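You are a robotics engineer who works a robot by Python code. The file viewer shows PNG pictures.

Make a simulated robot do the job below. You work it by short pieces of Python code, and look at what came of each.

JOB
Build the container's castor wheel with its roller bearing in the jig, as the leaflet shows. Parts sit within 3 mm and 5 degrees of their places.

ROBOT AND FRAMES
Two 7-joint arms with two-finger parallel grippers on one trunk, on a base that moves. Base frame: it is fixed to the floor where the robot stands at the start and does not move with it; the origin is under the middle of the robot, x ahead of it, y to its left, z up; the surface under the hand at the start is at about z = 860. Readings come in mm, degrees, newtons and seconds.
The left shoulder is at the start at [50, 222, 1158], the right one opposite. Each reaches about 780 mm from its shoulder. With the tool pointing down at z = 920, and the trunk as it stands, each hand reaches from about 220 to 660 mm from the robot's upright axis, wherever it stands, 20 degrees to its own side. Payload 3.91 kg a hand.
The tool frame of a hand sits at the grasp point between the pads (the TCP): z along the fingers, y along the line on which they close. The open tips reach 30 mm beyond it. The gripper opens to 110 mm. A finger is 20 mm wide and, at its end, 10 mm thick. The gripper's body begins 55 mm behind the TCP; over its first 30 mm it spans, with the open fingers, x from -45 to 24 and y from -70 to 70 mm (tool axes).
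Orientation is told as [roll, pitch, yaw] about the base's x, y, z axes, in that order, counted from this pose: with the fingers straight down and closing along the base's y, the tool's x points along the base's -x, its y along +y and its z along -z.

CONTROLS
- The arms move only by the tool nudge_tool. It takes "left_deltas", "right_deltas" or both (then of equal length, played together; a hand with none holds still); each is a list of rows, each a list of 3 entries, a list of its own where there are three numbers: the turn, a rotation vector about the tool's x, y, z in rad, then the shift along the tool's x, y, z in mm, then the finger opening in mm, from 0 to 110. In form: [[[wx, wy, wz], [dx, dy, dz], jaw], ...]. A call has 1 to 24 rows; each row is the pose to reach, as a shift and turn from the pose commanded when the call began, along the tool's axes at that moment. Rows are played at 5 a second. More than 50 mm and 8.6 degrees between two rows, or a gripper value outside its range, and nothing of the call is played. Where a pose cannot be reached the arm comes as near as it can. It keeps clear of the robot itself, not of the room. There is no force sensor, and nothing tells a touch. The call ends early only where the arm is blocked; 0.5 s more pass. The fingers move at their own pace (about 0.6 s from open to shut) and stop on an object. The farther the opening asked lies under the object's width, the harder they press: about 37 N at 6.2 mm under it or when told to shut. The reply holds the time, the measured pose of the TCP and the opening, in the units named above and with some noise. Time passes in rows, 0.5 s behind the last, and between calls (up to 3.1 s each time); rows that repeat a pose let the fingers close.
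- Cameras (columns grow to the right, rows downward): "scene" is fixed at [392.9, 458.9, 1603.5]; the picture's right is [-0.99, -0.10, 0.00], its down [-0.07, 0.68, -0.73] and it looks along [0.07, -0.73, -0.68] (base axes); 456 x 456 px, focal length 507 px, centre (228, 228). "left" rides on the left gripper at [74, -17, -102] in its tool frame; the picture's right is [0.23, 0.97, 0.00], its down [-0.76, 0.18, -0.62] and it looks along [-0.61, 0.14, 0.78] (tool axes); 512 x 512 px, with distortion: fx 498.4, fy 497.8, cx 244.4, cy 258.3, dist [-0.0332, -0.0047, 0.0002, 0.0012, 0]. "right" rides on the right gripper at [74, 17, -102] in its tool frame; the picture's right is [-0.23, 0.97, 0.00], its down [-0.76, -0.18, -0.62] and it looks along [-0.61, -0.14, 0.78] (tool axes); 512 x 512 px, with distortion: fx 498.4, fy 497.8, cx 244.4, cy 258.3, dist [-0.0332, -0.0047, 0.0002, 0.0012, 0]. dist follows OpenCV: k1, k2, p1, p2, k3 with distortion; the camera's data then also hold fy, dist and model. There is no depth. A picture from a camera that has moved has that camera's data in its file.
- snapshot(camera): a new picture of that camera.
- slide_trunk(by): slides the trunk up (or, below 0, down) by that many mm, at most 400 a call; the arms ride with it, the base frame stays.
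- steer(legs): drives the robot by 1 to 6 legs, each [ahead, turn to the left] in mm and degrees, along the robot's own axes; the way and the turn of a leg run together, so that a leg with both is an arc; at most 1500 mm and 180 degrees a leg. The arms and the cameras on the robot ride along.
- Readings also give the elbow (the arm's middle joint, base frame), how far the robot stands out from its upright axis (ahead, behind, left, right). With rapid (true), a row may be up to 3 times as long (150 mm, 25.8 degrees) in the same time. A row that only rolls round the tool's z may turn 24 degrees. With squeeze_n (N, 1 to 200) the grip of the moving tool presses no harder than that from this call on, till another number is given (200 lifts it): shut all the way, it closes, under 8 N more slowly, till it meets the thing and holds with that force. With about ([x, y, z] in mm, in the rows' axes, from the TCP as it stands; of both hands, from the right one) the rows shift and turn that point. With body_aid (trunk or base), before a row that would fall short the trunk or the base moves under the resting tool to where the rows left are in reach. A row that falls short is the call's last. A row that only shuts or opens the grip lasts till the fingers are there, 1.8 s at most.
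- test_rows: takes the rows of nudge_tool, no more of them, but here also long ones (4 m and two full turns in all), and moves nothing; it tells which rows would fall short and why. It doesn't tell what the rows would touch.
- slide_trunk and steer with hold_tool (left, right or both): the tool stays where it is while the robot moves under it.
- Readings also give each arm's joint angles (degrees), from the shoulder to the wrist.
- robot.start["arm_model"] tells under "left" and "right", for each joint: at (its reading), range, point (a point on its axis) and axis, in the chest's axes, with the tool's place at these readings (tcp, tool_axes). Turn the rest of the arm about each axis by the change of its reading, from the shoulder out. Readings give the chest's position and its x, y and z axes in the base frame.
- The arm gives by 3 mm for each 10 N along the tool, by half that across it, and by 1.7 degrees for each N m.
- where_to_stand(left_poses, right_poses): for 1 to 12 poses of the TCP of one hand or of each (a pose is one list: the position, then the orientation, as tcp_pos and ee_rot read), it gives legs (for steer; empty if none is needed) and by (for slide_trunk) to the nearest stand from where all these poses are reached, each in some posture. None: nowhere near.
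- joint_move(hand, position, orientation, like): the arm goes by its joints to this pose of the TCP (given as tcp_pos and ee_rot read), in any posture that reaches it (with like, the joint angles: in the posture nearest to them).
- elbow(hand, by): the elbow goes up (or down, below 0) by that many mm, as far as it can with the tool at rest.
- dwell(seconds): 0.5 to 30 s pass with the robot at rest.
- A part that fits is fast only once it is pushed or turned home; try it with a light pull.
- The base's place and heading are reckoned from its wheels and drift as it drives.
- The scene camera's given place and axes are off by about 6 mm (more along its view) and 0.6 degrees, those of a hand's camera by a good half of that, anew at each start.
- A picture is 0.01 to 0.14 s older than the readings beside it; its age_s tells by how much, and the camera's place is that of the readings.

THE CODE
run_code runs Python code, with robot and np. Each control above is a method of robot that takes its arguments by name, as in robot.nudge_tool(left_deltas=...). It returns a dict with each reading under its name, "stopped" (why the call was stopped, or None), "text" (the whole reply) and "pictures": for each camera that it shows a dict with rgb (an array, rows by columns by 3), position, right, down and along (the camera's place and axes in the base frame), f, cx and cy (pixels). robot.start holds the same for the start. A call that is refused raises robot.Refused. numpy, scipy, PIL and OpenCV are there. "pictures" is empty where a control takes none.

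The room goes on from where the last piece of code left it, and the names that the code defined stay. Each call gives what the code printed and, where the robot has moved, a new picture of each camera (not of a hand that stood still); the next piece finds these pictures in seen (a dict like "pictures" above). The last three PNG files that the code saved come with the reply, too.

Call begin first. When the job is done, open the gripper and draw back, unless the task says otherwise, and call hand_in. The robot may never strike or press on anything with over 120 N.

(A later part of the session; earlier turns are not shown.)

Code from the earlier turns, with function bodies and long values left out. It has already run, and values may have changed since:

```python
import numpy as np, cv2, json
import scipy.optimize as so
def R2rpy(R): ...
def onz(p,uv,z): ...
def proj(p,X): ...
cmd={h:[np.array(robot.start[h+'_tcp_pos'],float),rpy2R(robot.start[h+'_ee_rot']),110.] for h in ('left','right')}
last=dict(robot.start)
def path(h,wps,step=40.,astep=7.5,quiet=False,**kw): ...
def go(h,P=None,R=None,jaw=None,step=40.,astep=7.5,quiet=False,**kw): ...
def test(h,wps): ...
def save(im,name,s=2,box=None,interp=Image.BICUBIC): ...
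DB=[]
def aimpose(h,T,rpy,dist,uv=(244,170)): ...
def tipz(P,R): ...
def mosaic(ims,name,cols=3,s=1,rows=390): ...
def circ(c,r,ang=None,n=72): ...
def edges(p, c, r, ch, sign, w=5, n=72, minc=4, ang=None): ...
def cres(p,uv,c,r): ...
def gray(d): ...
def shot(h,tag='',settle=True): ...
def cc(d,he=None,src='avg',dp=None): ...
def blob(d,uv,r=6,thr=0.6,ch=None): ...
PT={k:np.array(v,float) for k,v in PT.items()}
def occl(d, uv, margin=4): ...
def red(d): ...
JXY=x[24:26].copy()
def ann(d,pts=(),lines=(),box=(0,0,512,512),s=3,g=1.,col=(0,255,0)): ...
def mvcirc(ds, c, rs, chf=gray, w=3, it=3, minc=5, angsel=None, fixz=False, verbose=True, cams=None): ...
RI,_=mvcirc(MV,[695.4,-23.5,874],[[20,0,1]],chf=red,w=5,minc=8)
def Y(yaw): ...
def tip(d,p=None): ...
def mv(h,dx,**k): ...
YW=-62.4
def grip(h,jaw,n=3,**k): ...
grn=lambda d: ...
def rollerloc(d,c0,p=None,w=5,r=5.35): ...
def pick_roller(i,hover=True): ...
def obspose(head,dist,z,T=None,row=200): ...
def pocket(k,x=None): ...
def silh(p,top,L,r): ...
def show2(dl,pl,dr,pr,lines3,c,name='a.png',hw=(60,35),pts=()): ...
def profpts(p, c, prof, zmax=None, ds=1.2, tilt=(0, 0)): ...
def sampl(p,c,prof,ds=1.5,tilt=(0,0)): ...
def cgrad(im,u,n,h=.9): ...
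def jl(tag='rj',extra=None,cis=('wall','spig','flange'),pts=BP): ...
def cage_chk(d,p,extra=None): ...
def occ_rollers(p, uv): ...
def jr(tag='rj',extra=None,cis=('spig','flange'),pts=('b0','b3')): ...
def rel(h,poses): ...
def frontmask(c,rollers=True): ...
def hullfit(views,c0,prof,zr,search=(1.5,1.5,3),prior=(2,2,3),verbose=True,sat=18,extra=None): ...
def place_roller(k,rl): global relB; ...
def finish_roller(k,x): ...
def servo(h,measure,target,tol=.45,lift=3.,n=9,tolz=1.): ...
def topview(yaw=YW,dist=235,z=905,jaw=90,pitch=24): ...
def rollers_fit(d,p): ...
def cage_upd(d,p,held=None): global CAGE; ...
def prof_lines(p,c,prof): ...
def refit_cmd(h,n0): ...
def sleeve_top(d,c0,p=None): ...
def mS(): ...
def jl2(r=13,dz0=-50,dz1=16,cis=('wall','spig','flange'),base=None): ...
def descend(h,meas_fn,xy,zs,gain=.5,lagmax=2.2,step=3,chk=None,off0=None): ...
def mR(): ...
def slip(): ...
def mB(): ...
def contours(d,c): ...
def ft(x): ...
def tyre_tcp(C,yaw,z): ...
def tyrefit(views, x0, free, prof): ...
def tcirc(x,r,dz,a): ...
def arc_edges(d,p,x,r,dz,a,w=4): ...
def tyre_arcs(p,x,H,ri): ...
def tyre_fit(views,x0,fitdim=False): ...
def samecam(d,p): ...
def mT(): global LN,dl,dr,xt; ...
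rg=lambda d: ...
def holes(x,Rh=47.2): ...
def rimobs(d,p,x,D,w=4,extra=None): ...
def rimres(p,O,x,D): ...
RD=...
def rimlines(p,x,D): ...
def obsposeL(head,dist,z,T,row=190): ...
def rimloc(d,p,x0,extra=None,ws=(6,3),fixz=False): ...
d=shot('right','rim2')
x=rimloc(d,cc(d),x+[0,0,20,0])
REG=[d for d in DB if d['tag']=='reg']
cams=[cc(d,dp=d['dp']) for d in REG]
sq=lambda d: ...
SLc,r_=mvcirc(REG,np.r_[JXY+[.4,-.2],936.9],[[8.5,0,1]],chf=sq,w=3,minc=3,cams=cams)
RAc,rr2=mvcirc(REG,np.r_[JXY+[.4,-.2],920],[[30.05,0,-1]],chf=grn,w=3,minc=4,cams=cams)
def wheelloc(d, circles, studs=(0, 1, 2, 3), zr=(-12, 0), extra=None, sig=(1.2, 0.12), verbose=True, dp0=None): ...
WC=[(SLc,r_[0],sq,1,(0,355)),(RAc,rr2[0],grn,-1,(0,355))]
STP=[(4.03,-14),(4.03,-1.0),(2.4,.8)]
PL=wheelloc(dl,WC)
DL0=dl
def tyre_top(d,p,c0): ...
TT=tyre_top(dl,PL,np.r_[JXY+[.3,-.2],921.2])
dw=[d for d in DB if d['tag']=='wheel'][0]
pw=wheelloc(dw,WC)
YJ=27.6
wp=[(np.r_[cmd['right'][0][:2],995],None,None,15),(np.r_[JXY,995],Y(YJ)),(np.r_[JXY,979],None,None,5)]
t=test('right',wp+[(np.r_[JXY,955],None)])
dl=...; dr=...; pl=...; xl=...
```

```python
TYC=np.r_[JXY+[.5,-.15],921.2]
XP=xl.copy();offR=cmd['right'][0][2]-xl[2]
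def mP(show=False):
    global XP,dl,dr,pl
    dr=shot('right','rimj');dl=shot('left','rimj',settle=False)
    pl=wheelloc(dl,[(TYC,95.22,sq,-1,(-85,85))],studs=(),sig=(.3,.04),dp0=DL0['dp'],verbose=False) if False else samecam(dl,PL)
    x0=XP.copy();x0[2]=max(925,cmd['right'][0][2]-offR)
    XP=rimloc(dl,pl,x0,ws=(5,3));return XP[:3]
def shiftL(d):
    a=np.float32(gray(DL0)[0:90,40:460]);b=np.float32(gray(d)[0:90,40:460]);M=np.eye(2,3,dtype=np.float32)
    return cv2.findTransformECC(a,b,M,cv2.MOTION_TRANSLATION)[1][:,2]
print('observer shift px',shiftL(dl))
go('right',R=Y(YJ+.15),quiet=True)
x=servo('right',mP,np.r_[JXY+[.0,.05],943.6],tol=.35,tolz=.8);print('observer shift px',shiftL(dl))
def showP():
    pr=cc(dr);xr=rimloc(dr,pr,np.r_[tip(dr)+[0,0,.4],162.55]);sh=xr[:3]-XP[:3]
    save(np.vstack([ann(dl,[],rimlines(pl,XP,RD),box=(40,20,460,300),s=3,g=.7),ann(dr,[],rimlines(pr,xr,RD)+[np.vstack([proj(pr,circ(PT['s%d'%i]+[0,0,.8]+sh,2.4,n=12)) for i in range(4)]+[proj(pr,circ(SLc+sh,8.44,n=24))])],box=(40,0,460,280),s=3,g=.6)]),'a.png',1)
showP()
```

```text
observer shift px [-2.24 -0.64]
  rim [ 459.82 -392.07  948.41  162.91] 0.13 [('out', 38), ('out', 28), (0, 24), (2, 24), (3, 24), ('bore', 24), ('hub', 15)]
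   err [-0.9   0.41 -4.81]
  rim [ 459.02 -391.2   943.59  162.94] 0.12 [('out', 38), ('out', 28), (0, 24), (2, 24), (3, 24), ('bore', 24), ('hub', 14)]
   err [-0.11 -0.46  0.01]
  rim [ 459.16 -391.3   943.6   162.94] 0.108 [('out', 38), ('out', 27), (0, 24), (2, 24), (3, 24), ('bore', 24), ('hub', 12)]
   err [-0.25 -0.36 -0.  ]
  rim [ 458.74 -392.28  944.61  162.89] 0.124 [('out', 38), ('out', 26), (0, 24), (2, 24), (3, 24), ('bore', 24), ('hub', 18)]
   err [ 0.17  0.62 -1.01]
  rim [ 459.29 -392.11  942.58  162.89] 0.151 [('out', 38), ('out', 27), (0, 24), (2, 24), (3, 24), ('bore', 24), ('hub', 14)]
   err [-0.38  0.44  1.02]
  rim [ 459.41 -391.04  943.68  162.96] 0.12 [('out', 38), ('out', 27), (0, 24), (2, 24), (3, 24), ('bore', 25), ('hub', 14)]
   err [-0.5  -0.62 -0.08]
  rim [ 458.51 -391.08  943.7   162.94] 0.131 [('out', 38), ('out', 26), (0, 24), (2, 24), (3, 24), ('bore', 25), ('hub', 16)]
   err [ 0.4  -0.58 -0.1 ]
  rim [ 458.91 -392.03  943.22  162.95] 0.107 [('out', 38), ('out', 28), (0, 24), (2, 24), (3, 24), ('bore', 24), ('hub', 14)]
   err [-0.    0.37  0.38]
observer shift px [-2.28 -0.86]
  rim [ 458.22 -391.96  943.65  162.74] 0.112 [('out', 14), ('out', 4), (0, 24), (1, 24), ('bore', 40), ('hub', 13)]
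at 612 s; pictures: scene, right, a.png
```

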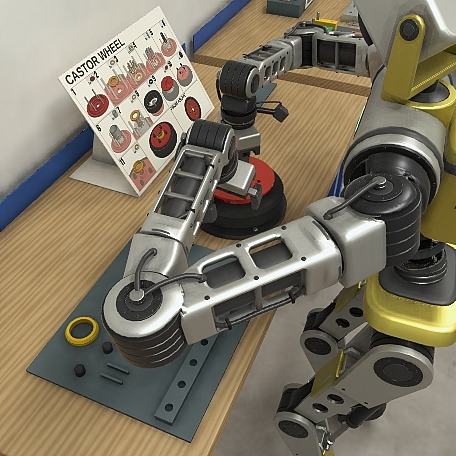

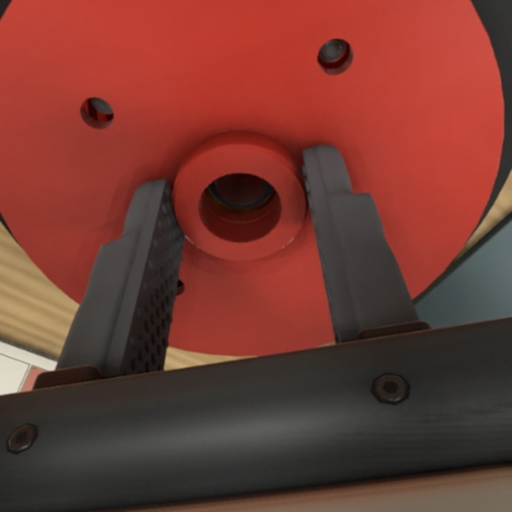

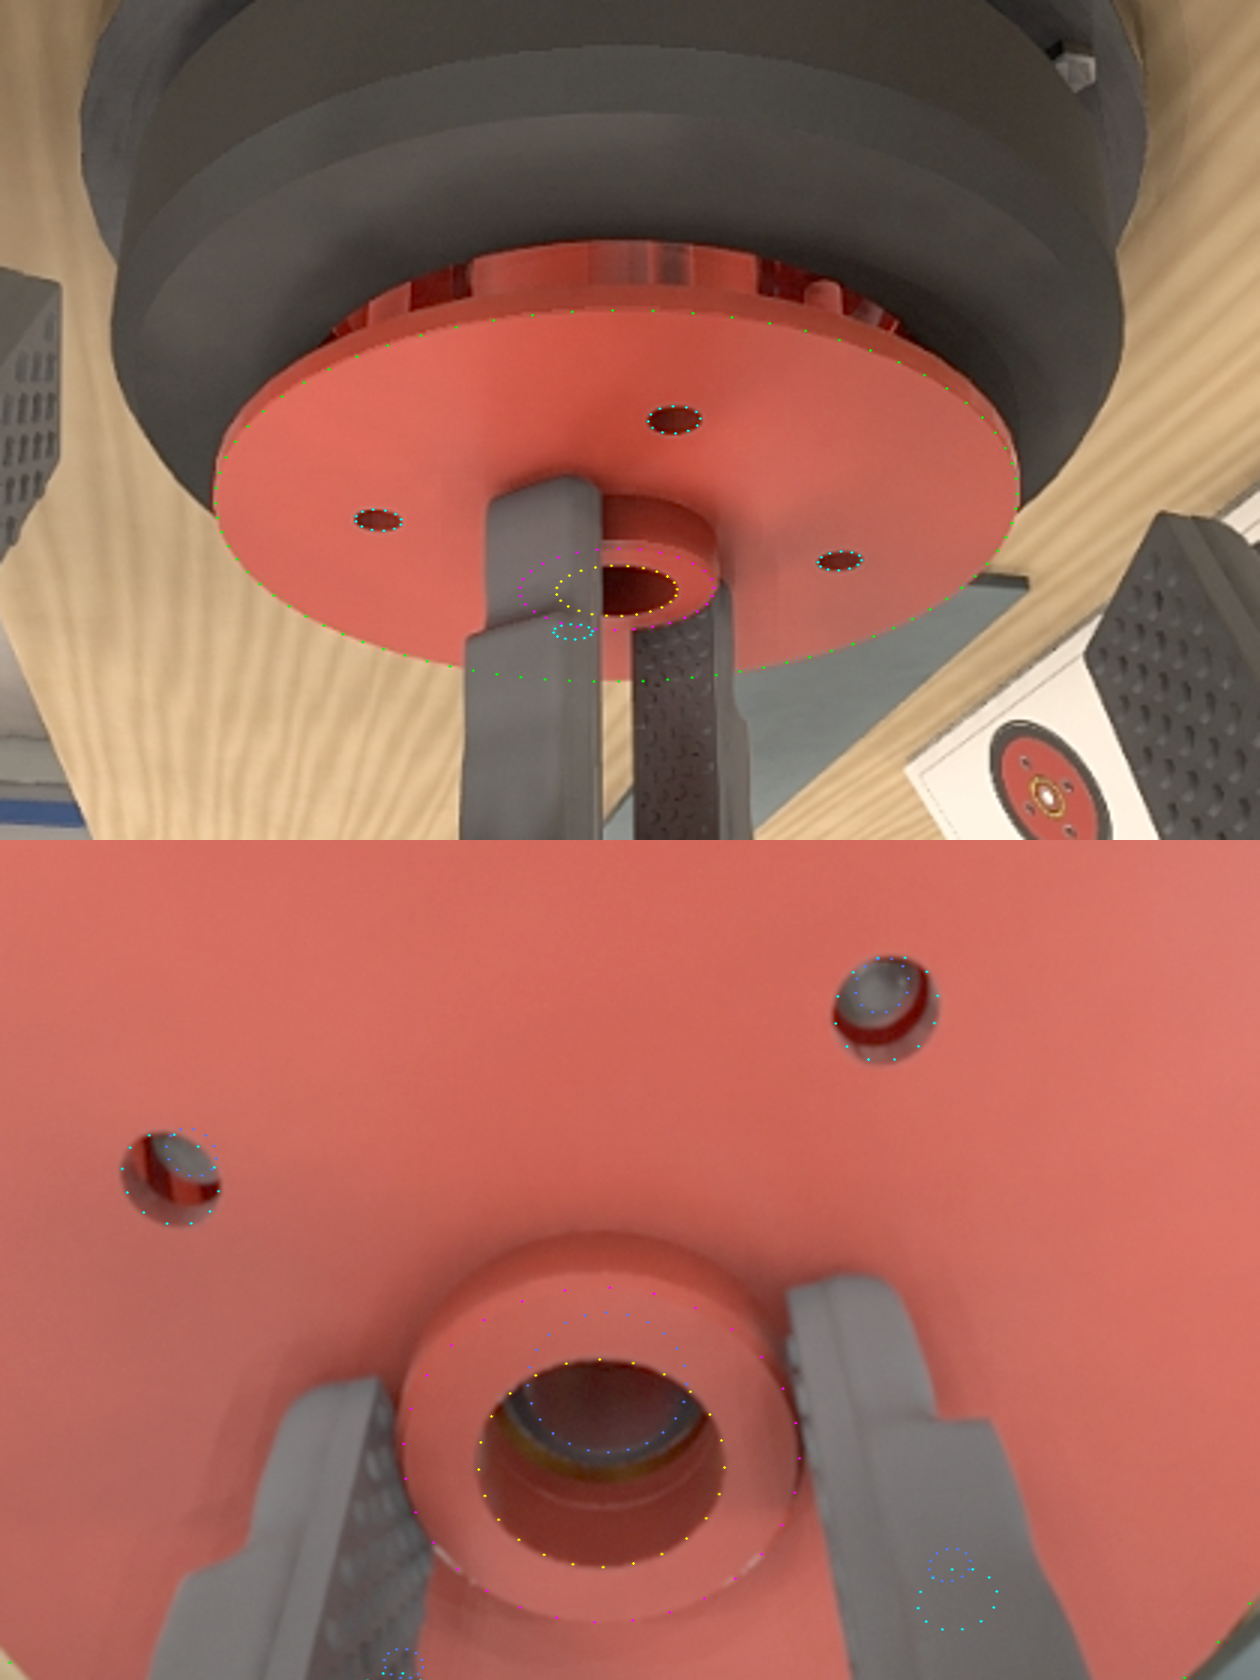

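```python
print([blob(q,proj(PL,PT['b2']),r=9) for q in(DL0,dl)])
x,_=descend('right',mP,JXY,[941,939,936.5,933,929.5,927,925.5,924],gain=.35,lagmax=2.0,off0=offR)
showP()
```

```text
[array([399.21,  42.74]), array([398.99,  42.96])]
  rim [ 458.87 -392.    943.29  162.93] 0.11 [('out', 38), ('out', 27), (0, 24), (2, 24), (3, 24), ('bore', 24), ('hub', 14)]
  rim [ 459.   -392.08  940.9   162.83] 0.107 [('out', 38), ('out', 26), (0, 24), (2, 24), (3, 24), ('bore', 25), ('hub', 15)]
  z 941 at 940.9 lag -0.1 xy [ 0.08 -0.37] 
  rim [ 459.04 -392.27  938.52  162.89] 0.123 [('out', 38), ('out', 28), (0, 24), (2, 24), (3, 24), ('bore', 25), ('hub', 15)]
  z 939 at 938.52 lag -0.48 xy [ 0.13 -0.56] 
  rim [ 459.14 -392.22  936.14  162.92] 0.125 [('out', 38), ('out', 27), (0, 24), (2, 24), (3, 24), ('bore', 26), ('hub', 15)]
  z 936.5 at 936.14 lag -0.36 xy [ 0.23 -0.51] 
  rim [ 458.19 -391.75  932.42  162.94] 0.122 [('out', 38), ('out', 27), (0, 20), (2, 23), (3, 19), ('bore', 27), ('hub', 17)]
  z 933 at 932.42 lag -0.58 xy [-0.73 -0.04] 
  rim [ 458.53 -391.57  929.44  162.93] 0.113 [('out', 38), ('out', 28), (0, 23), (2, 23), (3, 23), ('bore', 26), ('hub', 17)]
  z 929.5 at 929.44 lag -0.06 xy [-0.38  0.15] 
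  rim [ 458.53 -390.52  927.11  162.92] 0.095 [('out', 38), ('out', 29), (0, 20), (2, 20), (3, 19), ('bore', 27), ('hub', 15)]
  z 927 at 927.11 lag 0.11 xy [-0.39  1.19] 
  rim [ 458.91 -391.26  926.7   162.9 ] 0.114 [('out', 38), ('out', 30), (0, 18), (2, 20), (3, 18), ('bore', 26), ('hub', 14)]
  z 925.5 at 926.7 lag 1.2 xy [-0.    0.45] 
  rim [ 459.11 -391.29  926.69  162.94] 0.112 [('out', 38), ('out', 30), (0, 18), (2, 18), (3, 19), ('bore', 27), ('hub', 16)]
  z 924 at 926.69 lag 2.69 xy [0.19 0.42] 
  held up
  rim [ 457.97 -391.83  926.43  162.55] 0.085 [('out', 14), ('out', 4), (0, 17), (1, 13), ('bore', 40), ('hub', 13)]
at 621 s; pictures: scene, right, a.png
```

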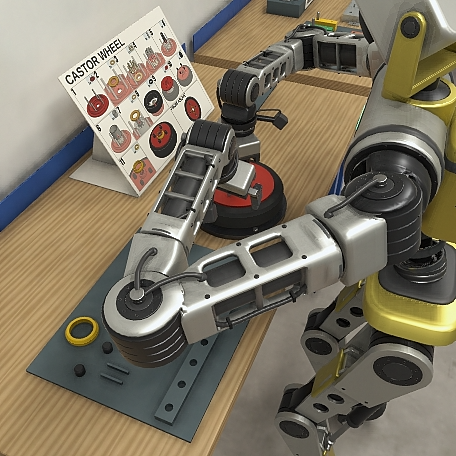

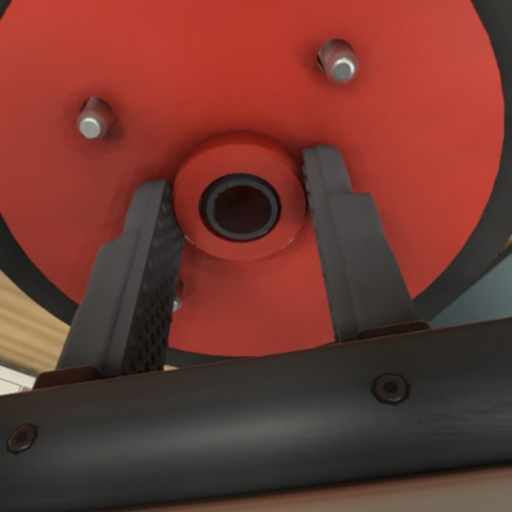

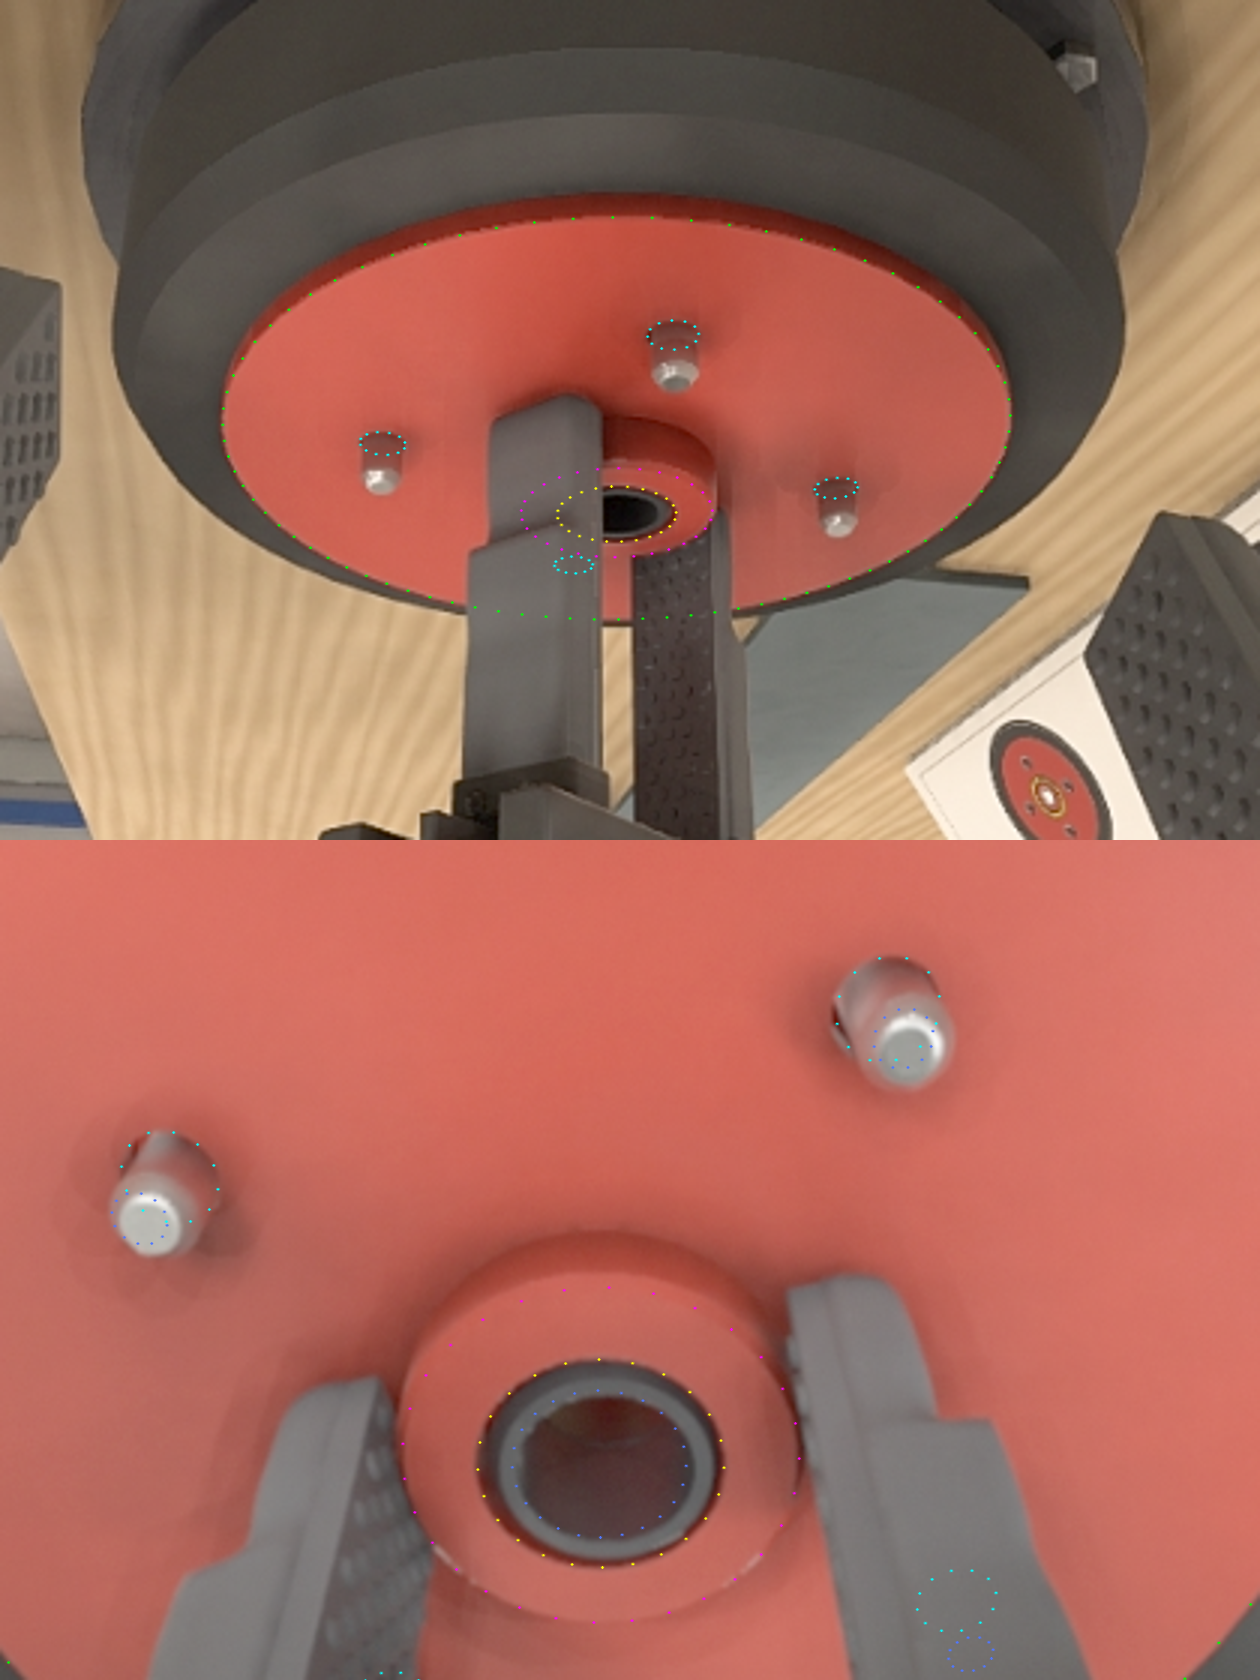

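```python
mv('right',[0,0,2],quiet=True);grip('right',52,2);go('right',np.r_[cmd['right'][0][:2],1010],step=12,quiet=True)
P,R=aimpose('right',np.r_[JXY,926],[0,0,40],260,(244,170));go('right',P,R,110,quiet=True)
dr1=shot('right','w9');dl1=shot('left','w9',settle=False)
P,R=aimpose('right',np.r_[JXY,926],[0,0,130],260,(244,170));t=test('right',[(P,R)])
if 'every' in t['text']: go('right',P,R,quiet=True);dr2=shot('right','w9')
XR=[]
for d in(dr1,dr2,dl1):
    p=wheelloc(d,[(TYC,95.22,sq,-1,(0,355)),(SLc,8.44,sq,1,(0,355))],zr=(-5,1));x=rimloc(d,p,np.r_[JXY,926.4,162.8]);XR.append(x);print(x[:2]-JXY)
save(ann(dl1,[],rimlines(p,x,RD)[:1],box=(40,20,460,260),s=3.5,g=.7),'a.png',1)
```

```text
jaw 51.4 t 622.4
every row is in reach
  wheel dp [ 1.25  0.21  0.91  0.03  0.25 -0.  ] [(95, 41, 0.05), (8, 20, 0.08)] [(11, 0.39), (11, 0.45), (12, 0.45), (11, 1.01)]
  rim [ 458.65 -392.15  926.91  162.63] 0.103 [('out', 50), ('out', 30), (0, 19), (1, 17), (2, 21), (3, 23), ('bore', 40), ('hub', 34)]
[-0.26 -0.44]
  wheel dp [ 0.35  0.08  0.98  0.01  0.05 -0.02] [(95, 38, 0.05), (8, 20, 0.37)] [(10, 0.85), (10, 0.71), (12, 0.42), (10, 1.42)]
  rim [ 459.08 -392.25  927.29  162.8 ] 0.102 [('out', 50), ('out', 30), (0, 23), (1, 23), (2, 20), (3, 24), ('bore', 40), ('hub', 40)]
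[ 0.17 -0.54]
  wheel dp [ 0.44  0.72  1.21 -0.18  0.07  0.03] [(95, 80, 0.05), (8, 20, 0.34)] [(12, 0.25), (15, 0.36), (15, 0.18), (12, 0.28)]
  rim [ 458.91 -390.54  927.16  162.86] 0.184 [('out', 50), ('out', 30), (0, 19), (1, 18), (2, 19), (3, 19), ('bore', 40), ('hub', 30)]
[-0.    1.18]
at 629 s; pictures: scene, right, a.png
```

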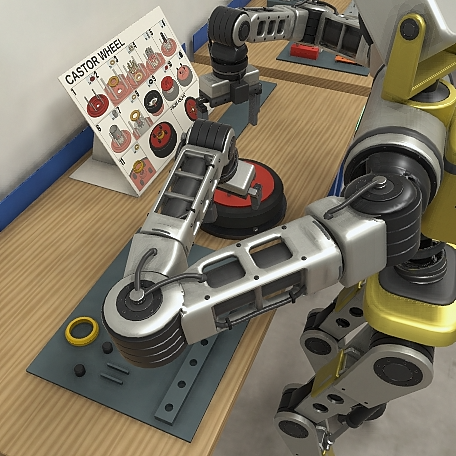

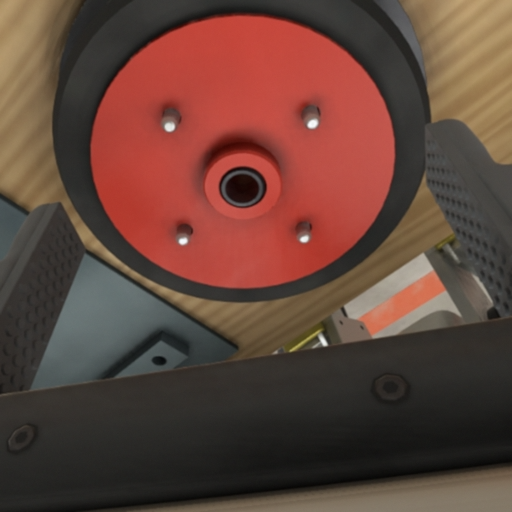

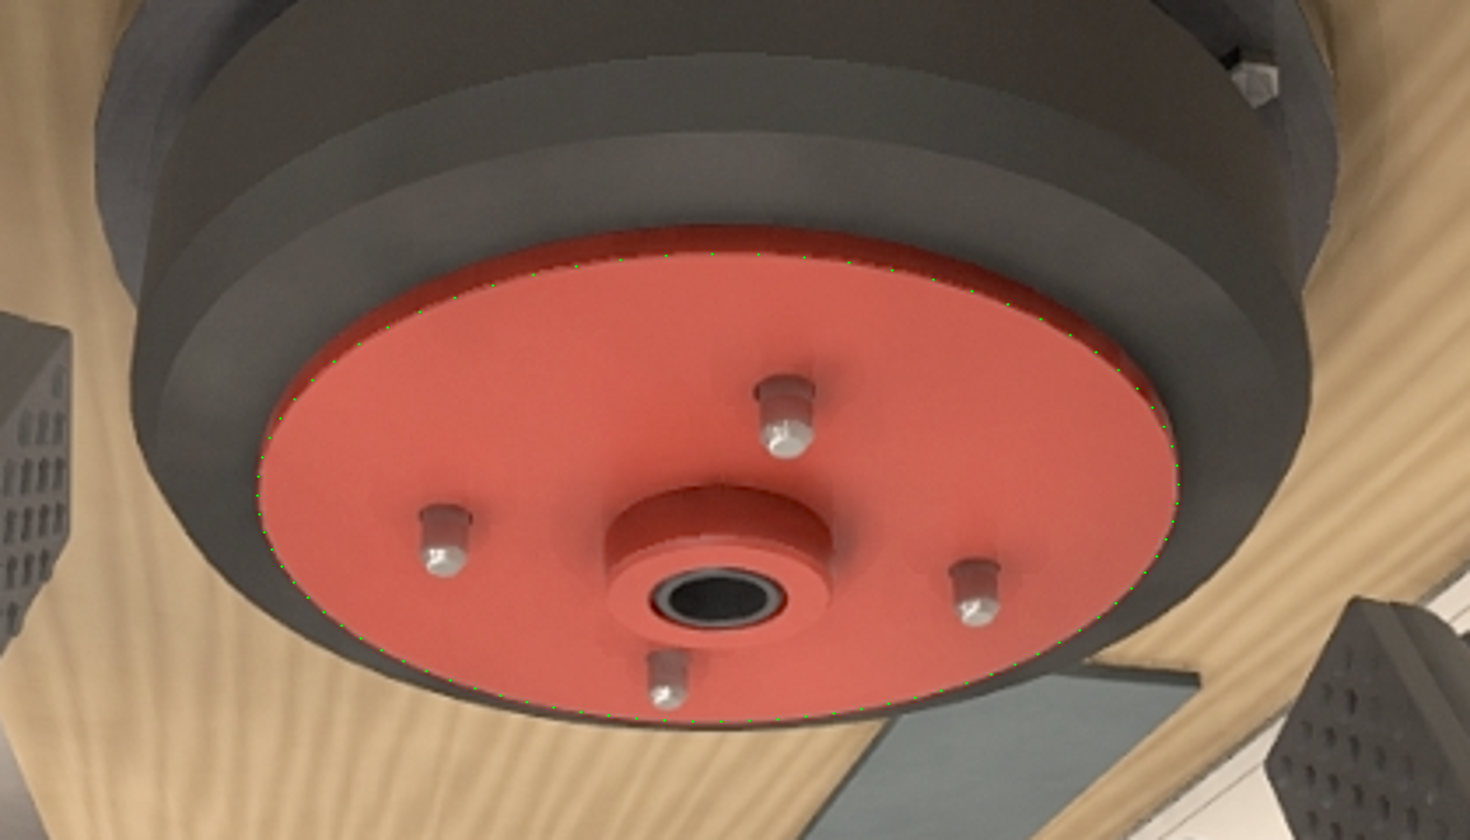

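```python
OP=obspose(50,290,1050,T=np.r_[JXY,935],row=190)
wp=[(np.r_[400,-540,1060],Y(80)),OP]
t=test('right',wp)
if 'every' in t['text']: path('right',wp);print(last['right_joint angles'],last['right_elbow'])
VL=[aimpose('left',np.r_[JXY,926],r,d_,(244,160)) for r,d_ in[([0,0,-152],235),([0,0,-107],235),([0,0,-62.4],235),([0,0,-17],235)]]
print([round(tipz(*v)) for v in VL]);t=test('left',VL);n0=len(DB)
if 'every' in t['text']:
    go('left',cmd['left'][0]+[0,0,20],Y(-130),quiet=True)
    for P,R in VL: go('left',P,R,quiet=True);shot('left','w9')
    mosaic(DB[n0:],'m.png',2)
```

```text
[ 351.07 -520.09 1015.34] [ -9.98 -36.36  66.38] tips z 977.0 r 142.0
every row is in reach
right pos [ 352.3 -519.4 1015.4] rot [ -9.9 -36.5  66.4] jaw 109.5 | err [1.23 0.69 0.06] [0.16 0.   0.06] t 631.7
[68.8, 106.2, -77.4, 143.5, 108.7, -48.2, -49.6] [10.2, -700.0, 1215.9]
[1003, 1003, 1003, 1003]
every row is in reach
at 642 s; pictures: scene, right, left, m.png
```

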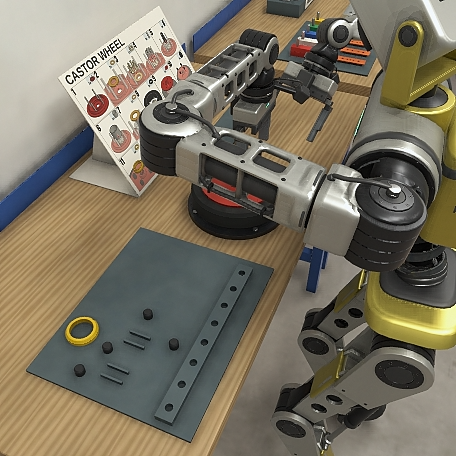

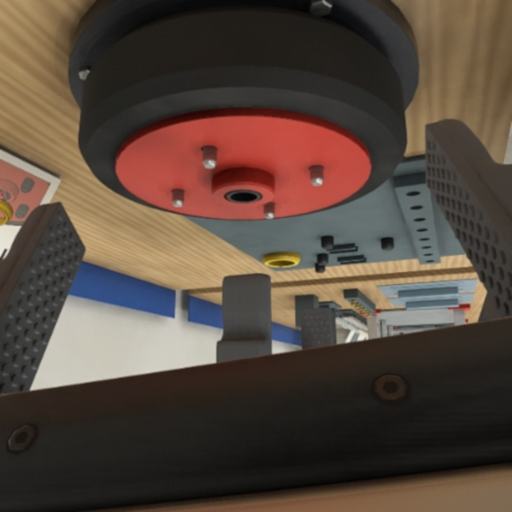

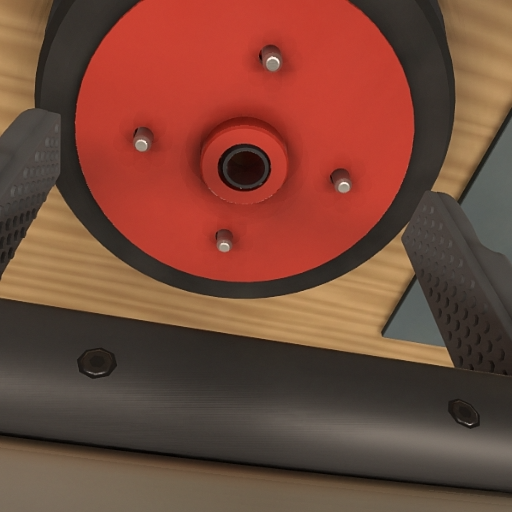

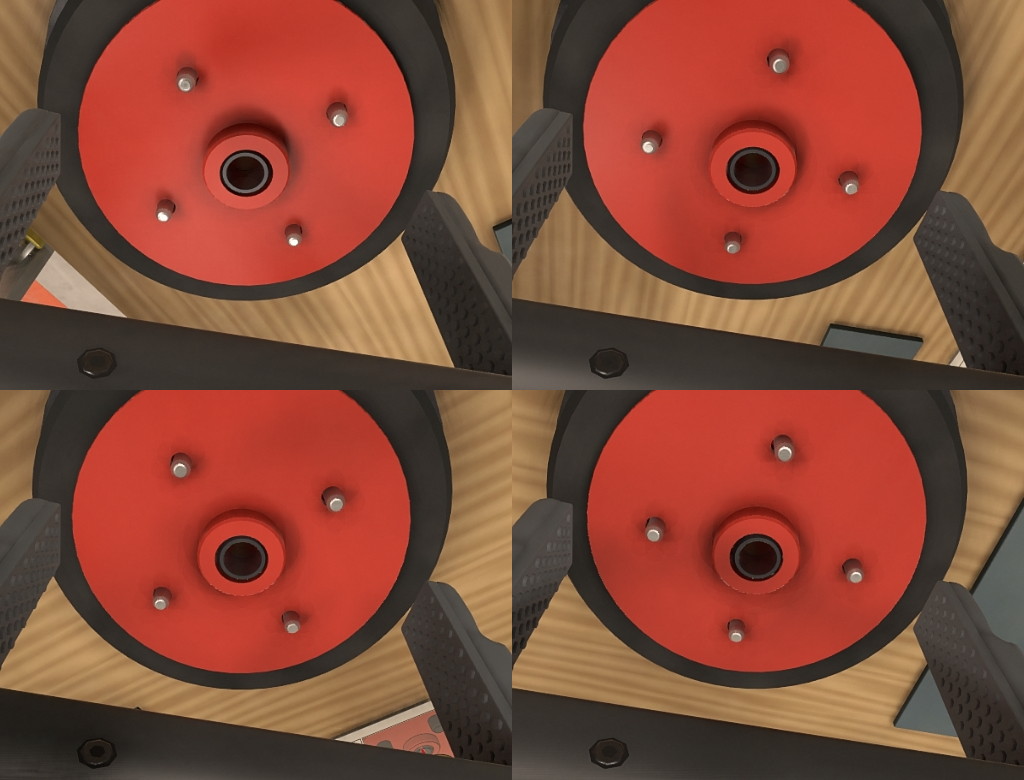

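```python
dobs=shot('right','w9',settle=False);WV=DB[n0:n0+4]+[dl1,dr1,dr2,dobs]
TOP={'plate':np.r_[JXY,926.3,78.0],'bore':np.r_[JXY,937.4,11.95]};ST=[PT['s%d'%i]+[0,0,.8] for i in range(4)]
STP=[(4.03,-10),(4.03,-1.8),(2.4,0)]
def topobs(d,p,w,extra=None,studs=range(4)):
    O={};im=cv2.GaussianBlur(d['rgb'].astype(np.float32),(0,0),.7)
    for k,sg,n in(('plate',-1,120),('bore',1,40)):
        uv,a=edges(p,TOP[k][:3],TOP[k][3],red(d),sg,w=w,minc=8,n=n)
        if len(uv):
            ok=~occl(d,uv)
            if extra is not None: ok&=~extra(p,uv)
            if ok.sum()>4:O[k]=uv[ok]
    for i in studs:
        u,n,z=sampl(p,ST[i],STP,1.5);ok=(z>=-6)&(u.min(1)>w+3)&(u.max(1)<508-w)&~occl(d,u,w+1)
        if extra is not None: ok&=~extra(p,u)
        if ok.sum()<4:continue
        u,n=u[ok],n[ok];ss=np.arange(-min(w,3),min(w,3)+.01,.25);G=np.array([cgrad(im,u+k*n,n) for k in ss]);j=G.argmax(0);g=(G.max(0)>10)&(j>0)&(j<len(ss)-1)
        if g.sum()>3:O[i]=(proj(p,ST[i]),n[g],ss[j][g])
    return O
def topres(p,O,TOP,ST):
    return np.concatenate([cres(p,o,TOP[k][:3],TOP[k][3])/.2 if isinstance(k,str) else (o[1]@(proj(p,ST[k])-o[0])-o[2])/.6 for k,o in O.items()])
DP=np.zeros((len(WV),6))
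for w in(5,3,2):
    OO=[topobs(d,cc(d,dp=dp),w) for d,dp in zip(WV,DP)]
    def un(y): return {'plate':y[:4],'bore':y[4:8]},[np.r_[PT['s%d'%i][:2]+y[9+2*i:11+2*i],y[8]] for i in range(4)],y[17:].reshape(-1,6)
    def f(y):
        T,S,D=un(y);return np.concatenate([topres(cc(d,dp=dp),O,T,S) for d,dp,O in zip(WV,D,OO)]+[y[9:17]/.1,[(y[8]-936.4)/.1],(D/[.8,.8,.8,.1,.1,.1]).ravel()])
    s=so.least_squares(f,np.r_[TOP['plate'],TOP['bore'],ST[0][2],np.zeros(8),DP.ravel()],loss='soft_l1');TOP,ST,DP=un(s.x)
    print(TOP,s.x[8:17],np.median(np.abs(s.fun)))
print(DP)
def toploc(d,extra=None,studs=range(4),verbose=False,sig=(1.,.1)):
    dp=np.zeros(6)
    for w in(7,3):
        O=topobs(d,cc(d,dp=dp),w,extra,studs if w<5 else ())
        s=so.least_squares(lambda x:np.r_[topres(cc(d,dp=x),O,TOP,ST),x[:3]/sig[0],x[3:]/sig[1]],dp,loss='soft_l1');dp=s.x
    if verbose:print('  top dp',dp,{k:len(o) if isinstance(k,str) else len(o[1]) for k,o in O.items()},round(np.median(np.abs(s.fun)),2))
    d['dp']=dp;return cc(d,dp=dp)
```

```text
{'plate': array([ 458.57, -392.07,  927.07,   77.81]), 'bore': array([ 458.6 , -392.11,  938.15,   11.98])} [936.34   0.07  -0.19   0.02   0.08  -0.07   0.09  -0.05  -0.04] 0.45218931497639225
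{'plate': array([ 458.57, -392.1 ,  927.48,   77.66]), 'bore': array([ 458.6 , -392.14,  938.52,   11.96])} [936.34   0.08  -0.11   0.09   0.2   -0.21   0.07  -0.08  -0.08] 0.42383389504777824
{'plate': array([ 458.62, -392.15,  927.48,   77.67]), 'bore': array([ 458.65, -392.19,  938.52,   11.97])} [936.34   0.11  -0.1    0.1    0.17  -0.25   0.1   -0.13  -0.11] 0.3927484978488459
[[-0.87 -0.07  0.15 -0.    0.02  0.02]
 [ 0.27 -0.68  0.22  0.01 -0.06  0.13]
 [ 0.13 -0.75  0.5   0.02  0.03  0.09]
 [ 1.02 -0.5   0.62 -0.05  0.   -0.07]
 [ 0.28 -1.01  2.33  0.08  0.08  0.  ]
 [ 1.14  0.33  0.6   0.04  0.06  0.  ]
 [-0.26  0.37  0.7   0.02  0.04 -0.06]
 [ 1.56  1.57  0.5  -0.   -0.15 -0.07]]
at 642 s; pictures: none, as the robot has not moved
```

```python
CAP=[np.array(c) for c in([588.3,-68.2,880],[530.6,-11.6,880],[640.5,6.3,880],[673.5,52.5,880])]
path('left',[(np.r_[480,-300,1020],Y(YW),30),(np.r_[CAP[0][:2],1000],None),(np.r_[CAP[0][:2],925],None,None,15)],step=35)
d=shot('left','cap');dcap=d
CV2=[DB[i] for i in(11,20,21,22,23,24,25,26,29)]+[d]
KP=[(8.4,0),(8.4,10.5),(6.3,14.5)]
ims=[]
for dd in(d,DB[20],DB[21],DB[22]):
    pp=cc(dd);c=np.r_[CAP[0][:2],866.3];u=proj(pp,c+[0,0,7]).astype(int);b=(u[0]-36,max(u[1]-36,0));b=b+(b[0]+72,b[1]+72)
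    ims.append(ann(dd,[],prof_lines(pp,c,KP),box=b,s=9,g=.5))
save(np.vstack([np.hstack(ims[:2]),np.hstack(ims[2:])]),'a.png',1)
```

```text
left pos [589.7 -68.7 924.4] rot [ -0.2   0.  -62.4] jaw 29.9 | err [ 1.4 -0.5 -0.6] [-0.09  0.18  0.  ] t 646.2
at 647 s; pictures: scene, left, a.png
```

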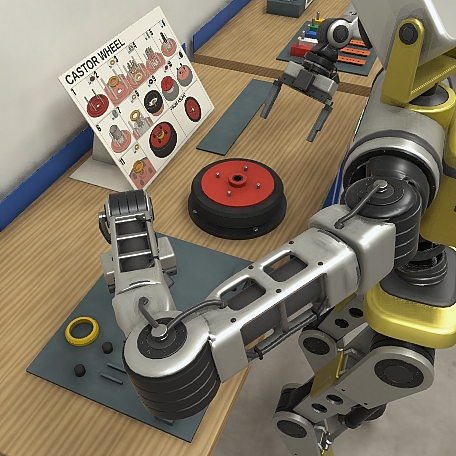

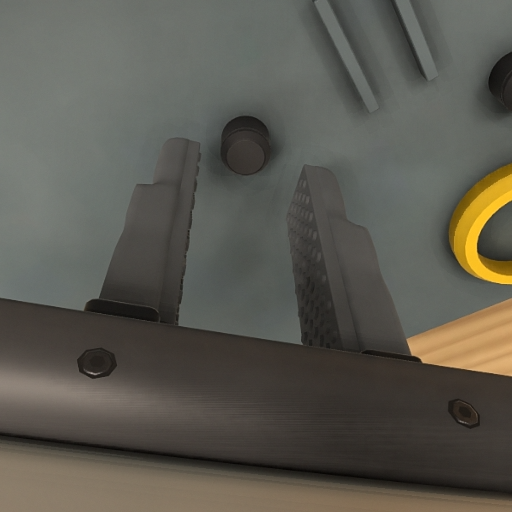

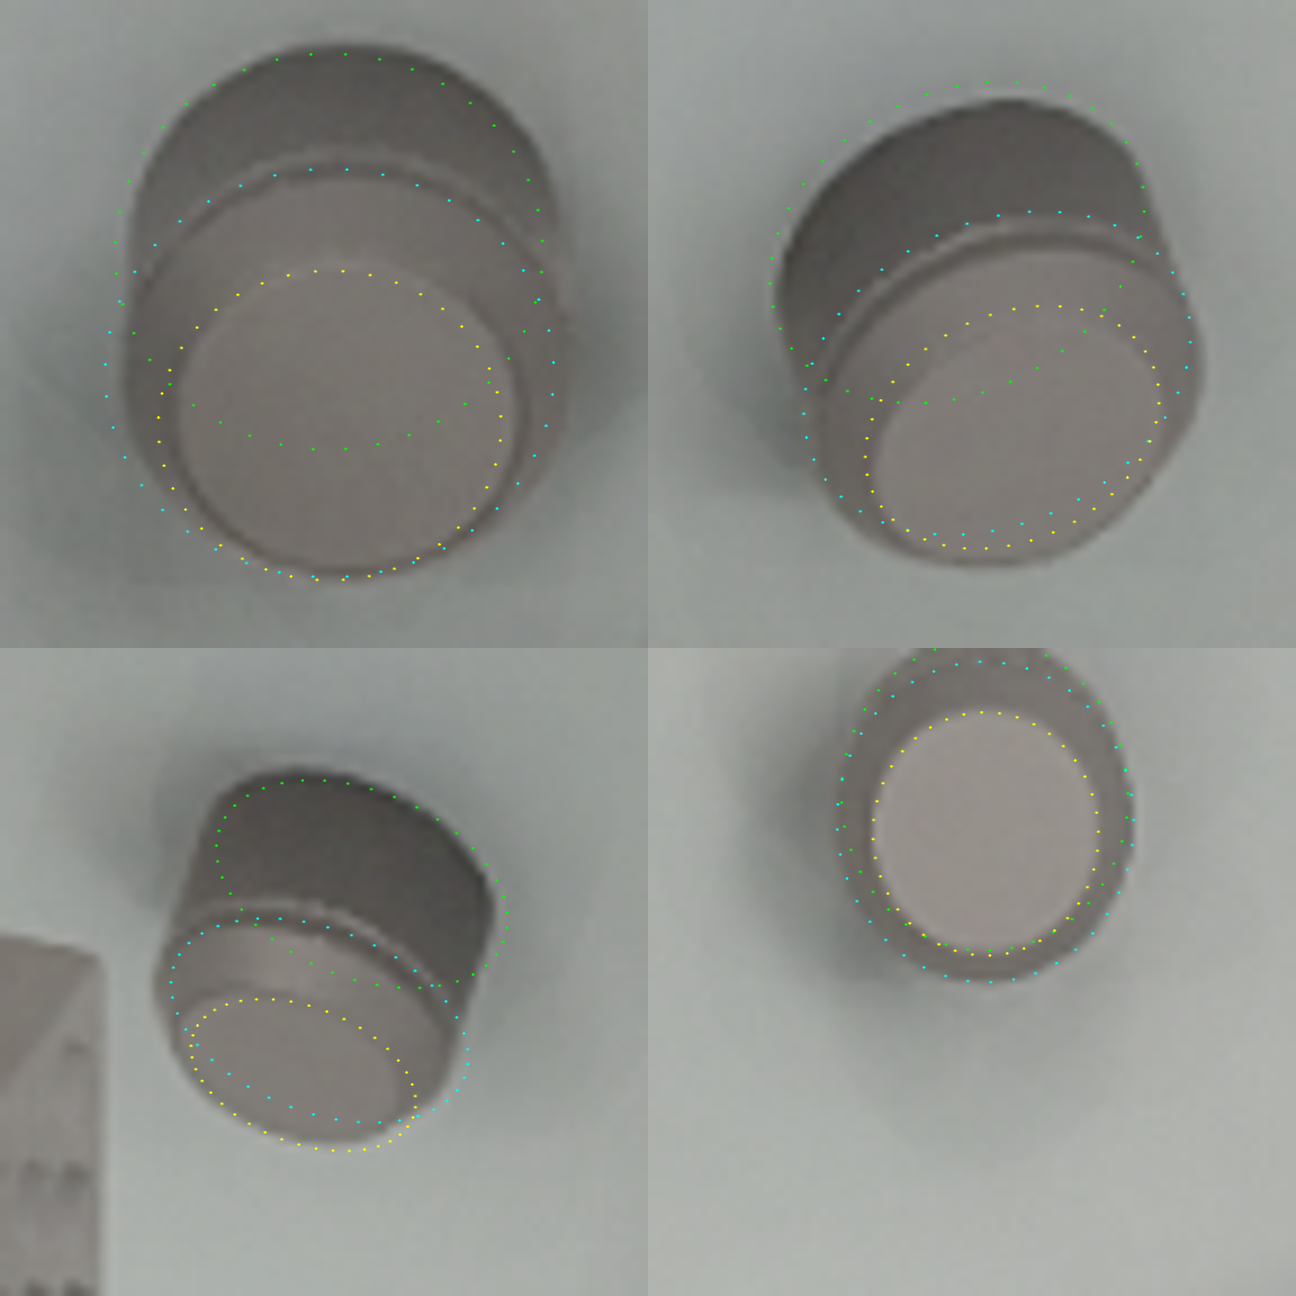

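```python
p23=cc(DB[23]);RAILS=[onz(p23,np.array(q,float),871)[:,:2] for q in([(201,64),(201,133)],[(237,65),(236,134)],[(327,70),(321,137)],[(364,70),(356,137)])]
print(RAILS)
def room(c,yaw,jaw):
    R=Y(yaw);pts=np.array([(c[:2]+(R@np.array([x,s*y,0]))[:2]) for s in(-1,1) for x in np.linspace(-10.5,10.5,7) for y in(jaw/2,jaw/2+5,jaw/2+10.5)])
    o=[np.linspace(a,b,30) for a,b in RAILS];o=np.vstack(o)
    dr_=np.linalg.norm(pts[:,None]-o[None],axis=2).min()-2
    dc=min(np.linalg.norm(pts-k[:2],axis=1).min()-8.5 for k in CAP if np.linalg.norm(k[:2]-c[:2])>5)
    return round(dr_,1),round(dc,1),round(np.linalg.norm(pts-RI[:2],axis=1).min()-28,1)
for c in CAP: print(c,[room(c,y,27) for y in(-130,-107,-62)])
```

```text
[array([[575.45, -19.25],
       [612.31, -31.13]]), array([[581.23,  -0.62],
       [618.47, -11.67]]), array([[596.97,  46.21],
       [633.81,  36.03]]), array([[602.37,  65.94],
       [639.41,  56.05]])]
[588.3 -68.2 880. ] [(np.float64(21.9), np.float64(48.1), np.float64(68.3)), (np.float64(30.0), np.float64(46.2), np.float64(62.4)), (np.float64(16.1), np.float64(56.3), np.float64(62.8))]
[530.6 -11.6 880. ] [(np.float64(17.7), np.float64(48.1), np.float64(111.0)), (np.float64(19.2), np.float64(46.2), np.float64(110.9)), (np.float64(19.1), np.float64(58.1), np.float64(110.7))]
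[640.5   6.3 880. ] [(np.float64(5.4), np.float64(38.5), np.float64(8.9)), (np.float64(11.1), np.float64(34.8), np.float64(8.7)), (np.float64(2.2), np.float64(22.1), np.float64(14.6))]
[673.5  52.5 880. ] [(np.float64(7.7), np.float64(38.5), np.float64(25.7)), (np.float64(7.7), np.float64(34.8), np.float64(31.3)), (np.float64(7.7), np.float64(22.1), np.float64(38.8))]
at 647 s; pictures: none, as the robot has not moved
```

```python
dl=shot('left','cap0');dr=shot('right','obs',settle=False)
save(np.hstack([dl['rgb'],dr['rgb']]),'a.png',1.5)
```

```text
at 647 s; pictures: scene, a.png
```

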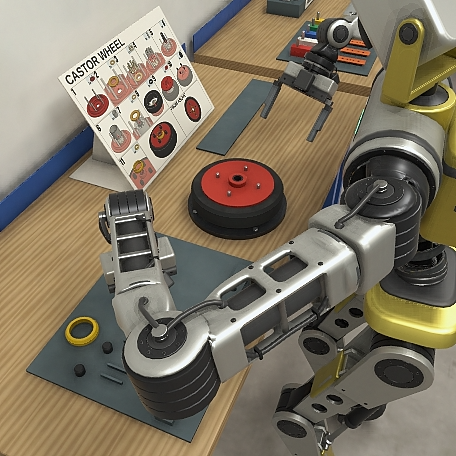

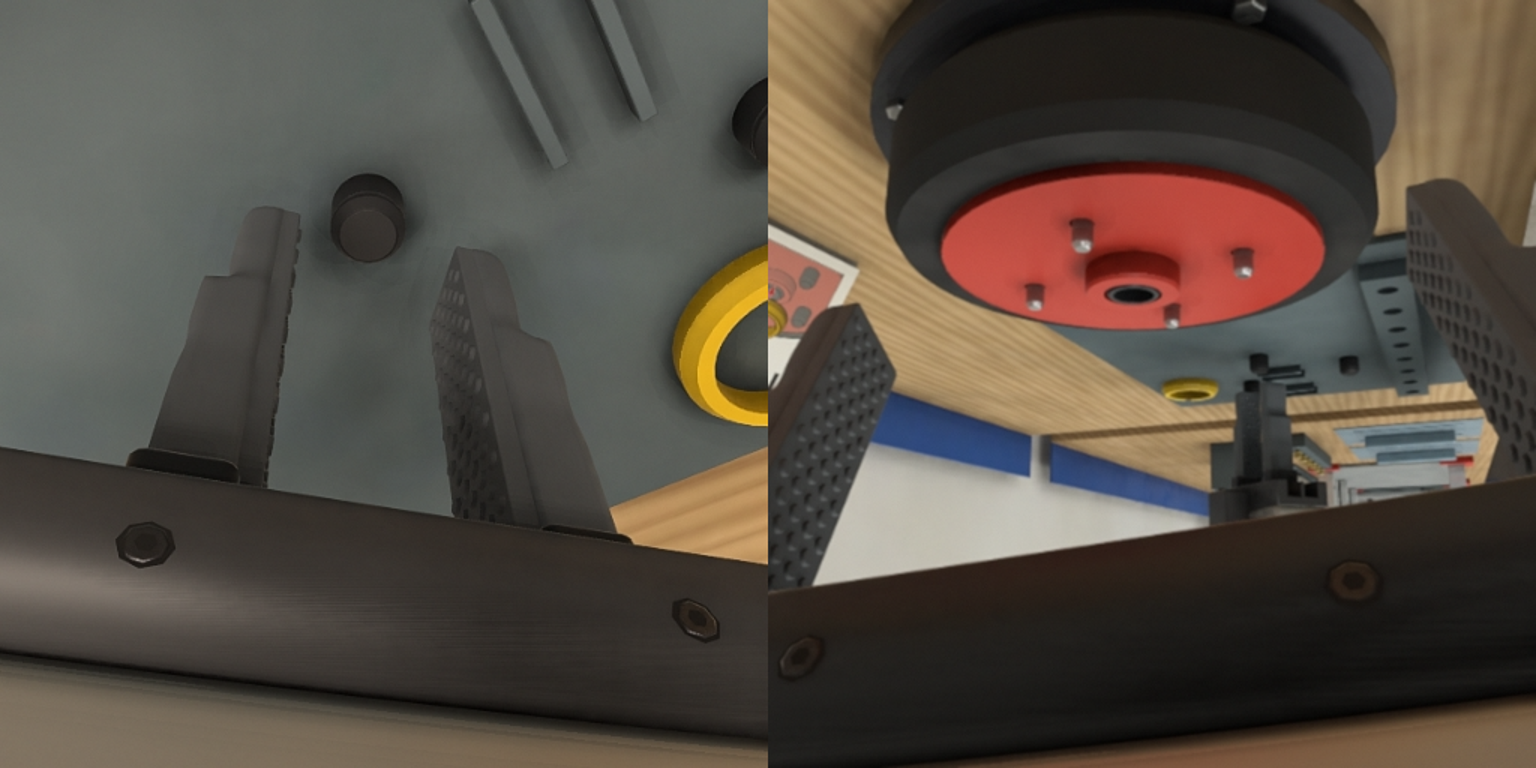

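```python
YC=-130
r=test('left',[(np.r_[588.3,-68.2,925],Y(YC)),(np.r_[588.3,-68.2,898],Y(YC)),(np.r_[588.3,-68.2,1010],Y(YC)),(np.r_[ST[0][:2],1010],Y(YC)),(np.r_[ST[0][:2],958],Y(YC)),(np.r_[ST[1][:2],958],Y(YC)),(np.r_[ST[2][:2],958],Y(YC)),(np.r_[ST[3][:2],958],Y(YC))])
if 'every' in r['text']:
    go('left',[588.6,-68.0,925],Y(YC),27)
    d=shot('left','cap0');p=cc(d)
    nom=lambda p,u:np.zeros(len(u),bool)
    c=hullfit([(d,p)],[588.6,-68,866.2],KP,(0,14.5),search=(3,3,0),prior=(5,5,.1),extra=nom)
    print(tip(d),last['left_joint angles'])
    u=proj(p,c).round().astype(int)
    save(ann(d,[],[sampl(p,c,KP,3)[0]],box=(u[0]-90,u[1]-90,u[0]+90,u[1]+90),s=5,g=.7),'a.png',1)
```

```text
every row is in reach
left pos [589.1 -68.1 923.9] rot [  -0.2   -0.1 -130. ] jaw 27.1 | err [ 0.5 -0.1 -1.1] [ 0.05  0.22 -0.  ] t 649.6
  hull [588.5  -67.95 866.2 ] moved [-0.1   0.05 -0.  ] [0.85] [116]
[589.31 -68.12 894.44] [79.7, 60.6, -91.4, 115.0, 81.1, -82.8, -59.9]
at 650 s; pictures: scene, left, a.png
```

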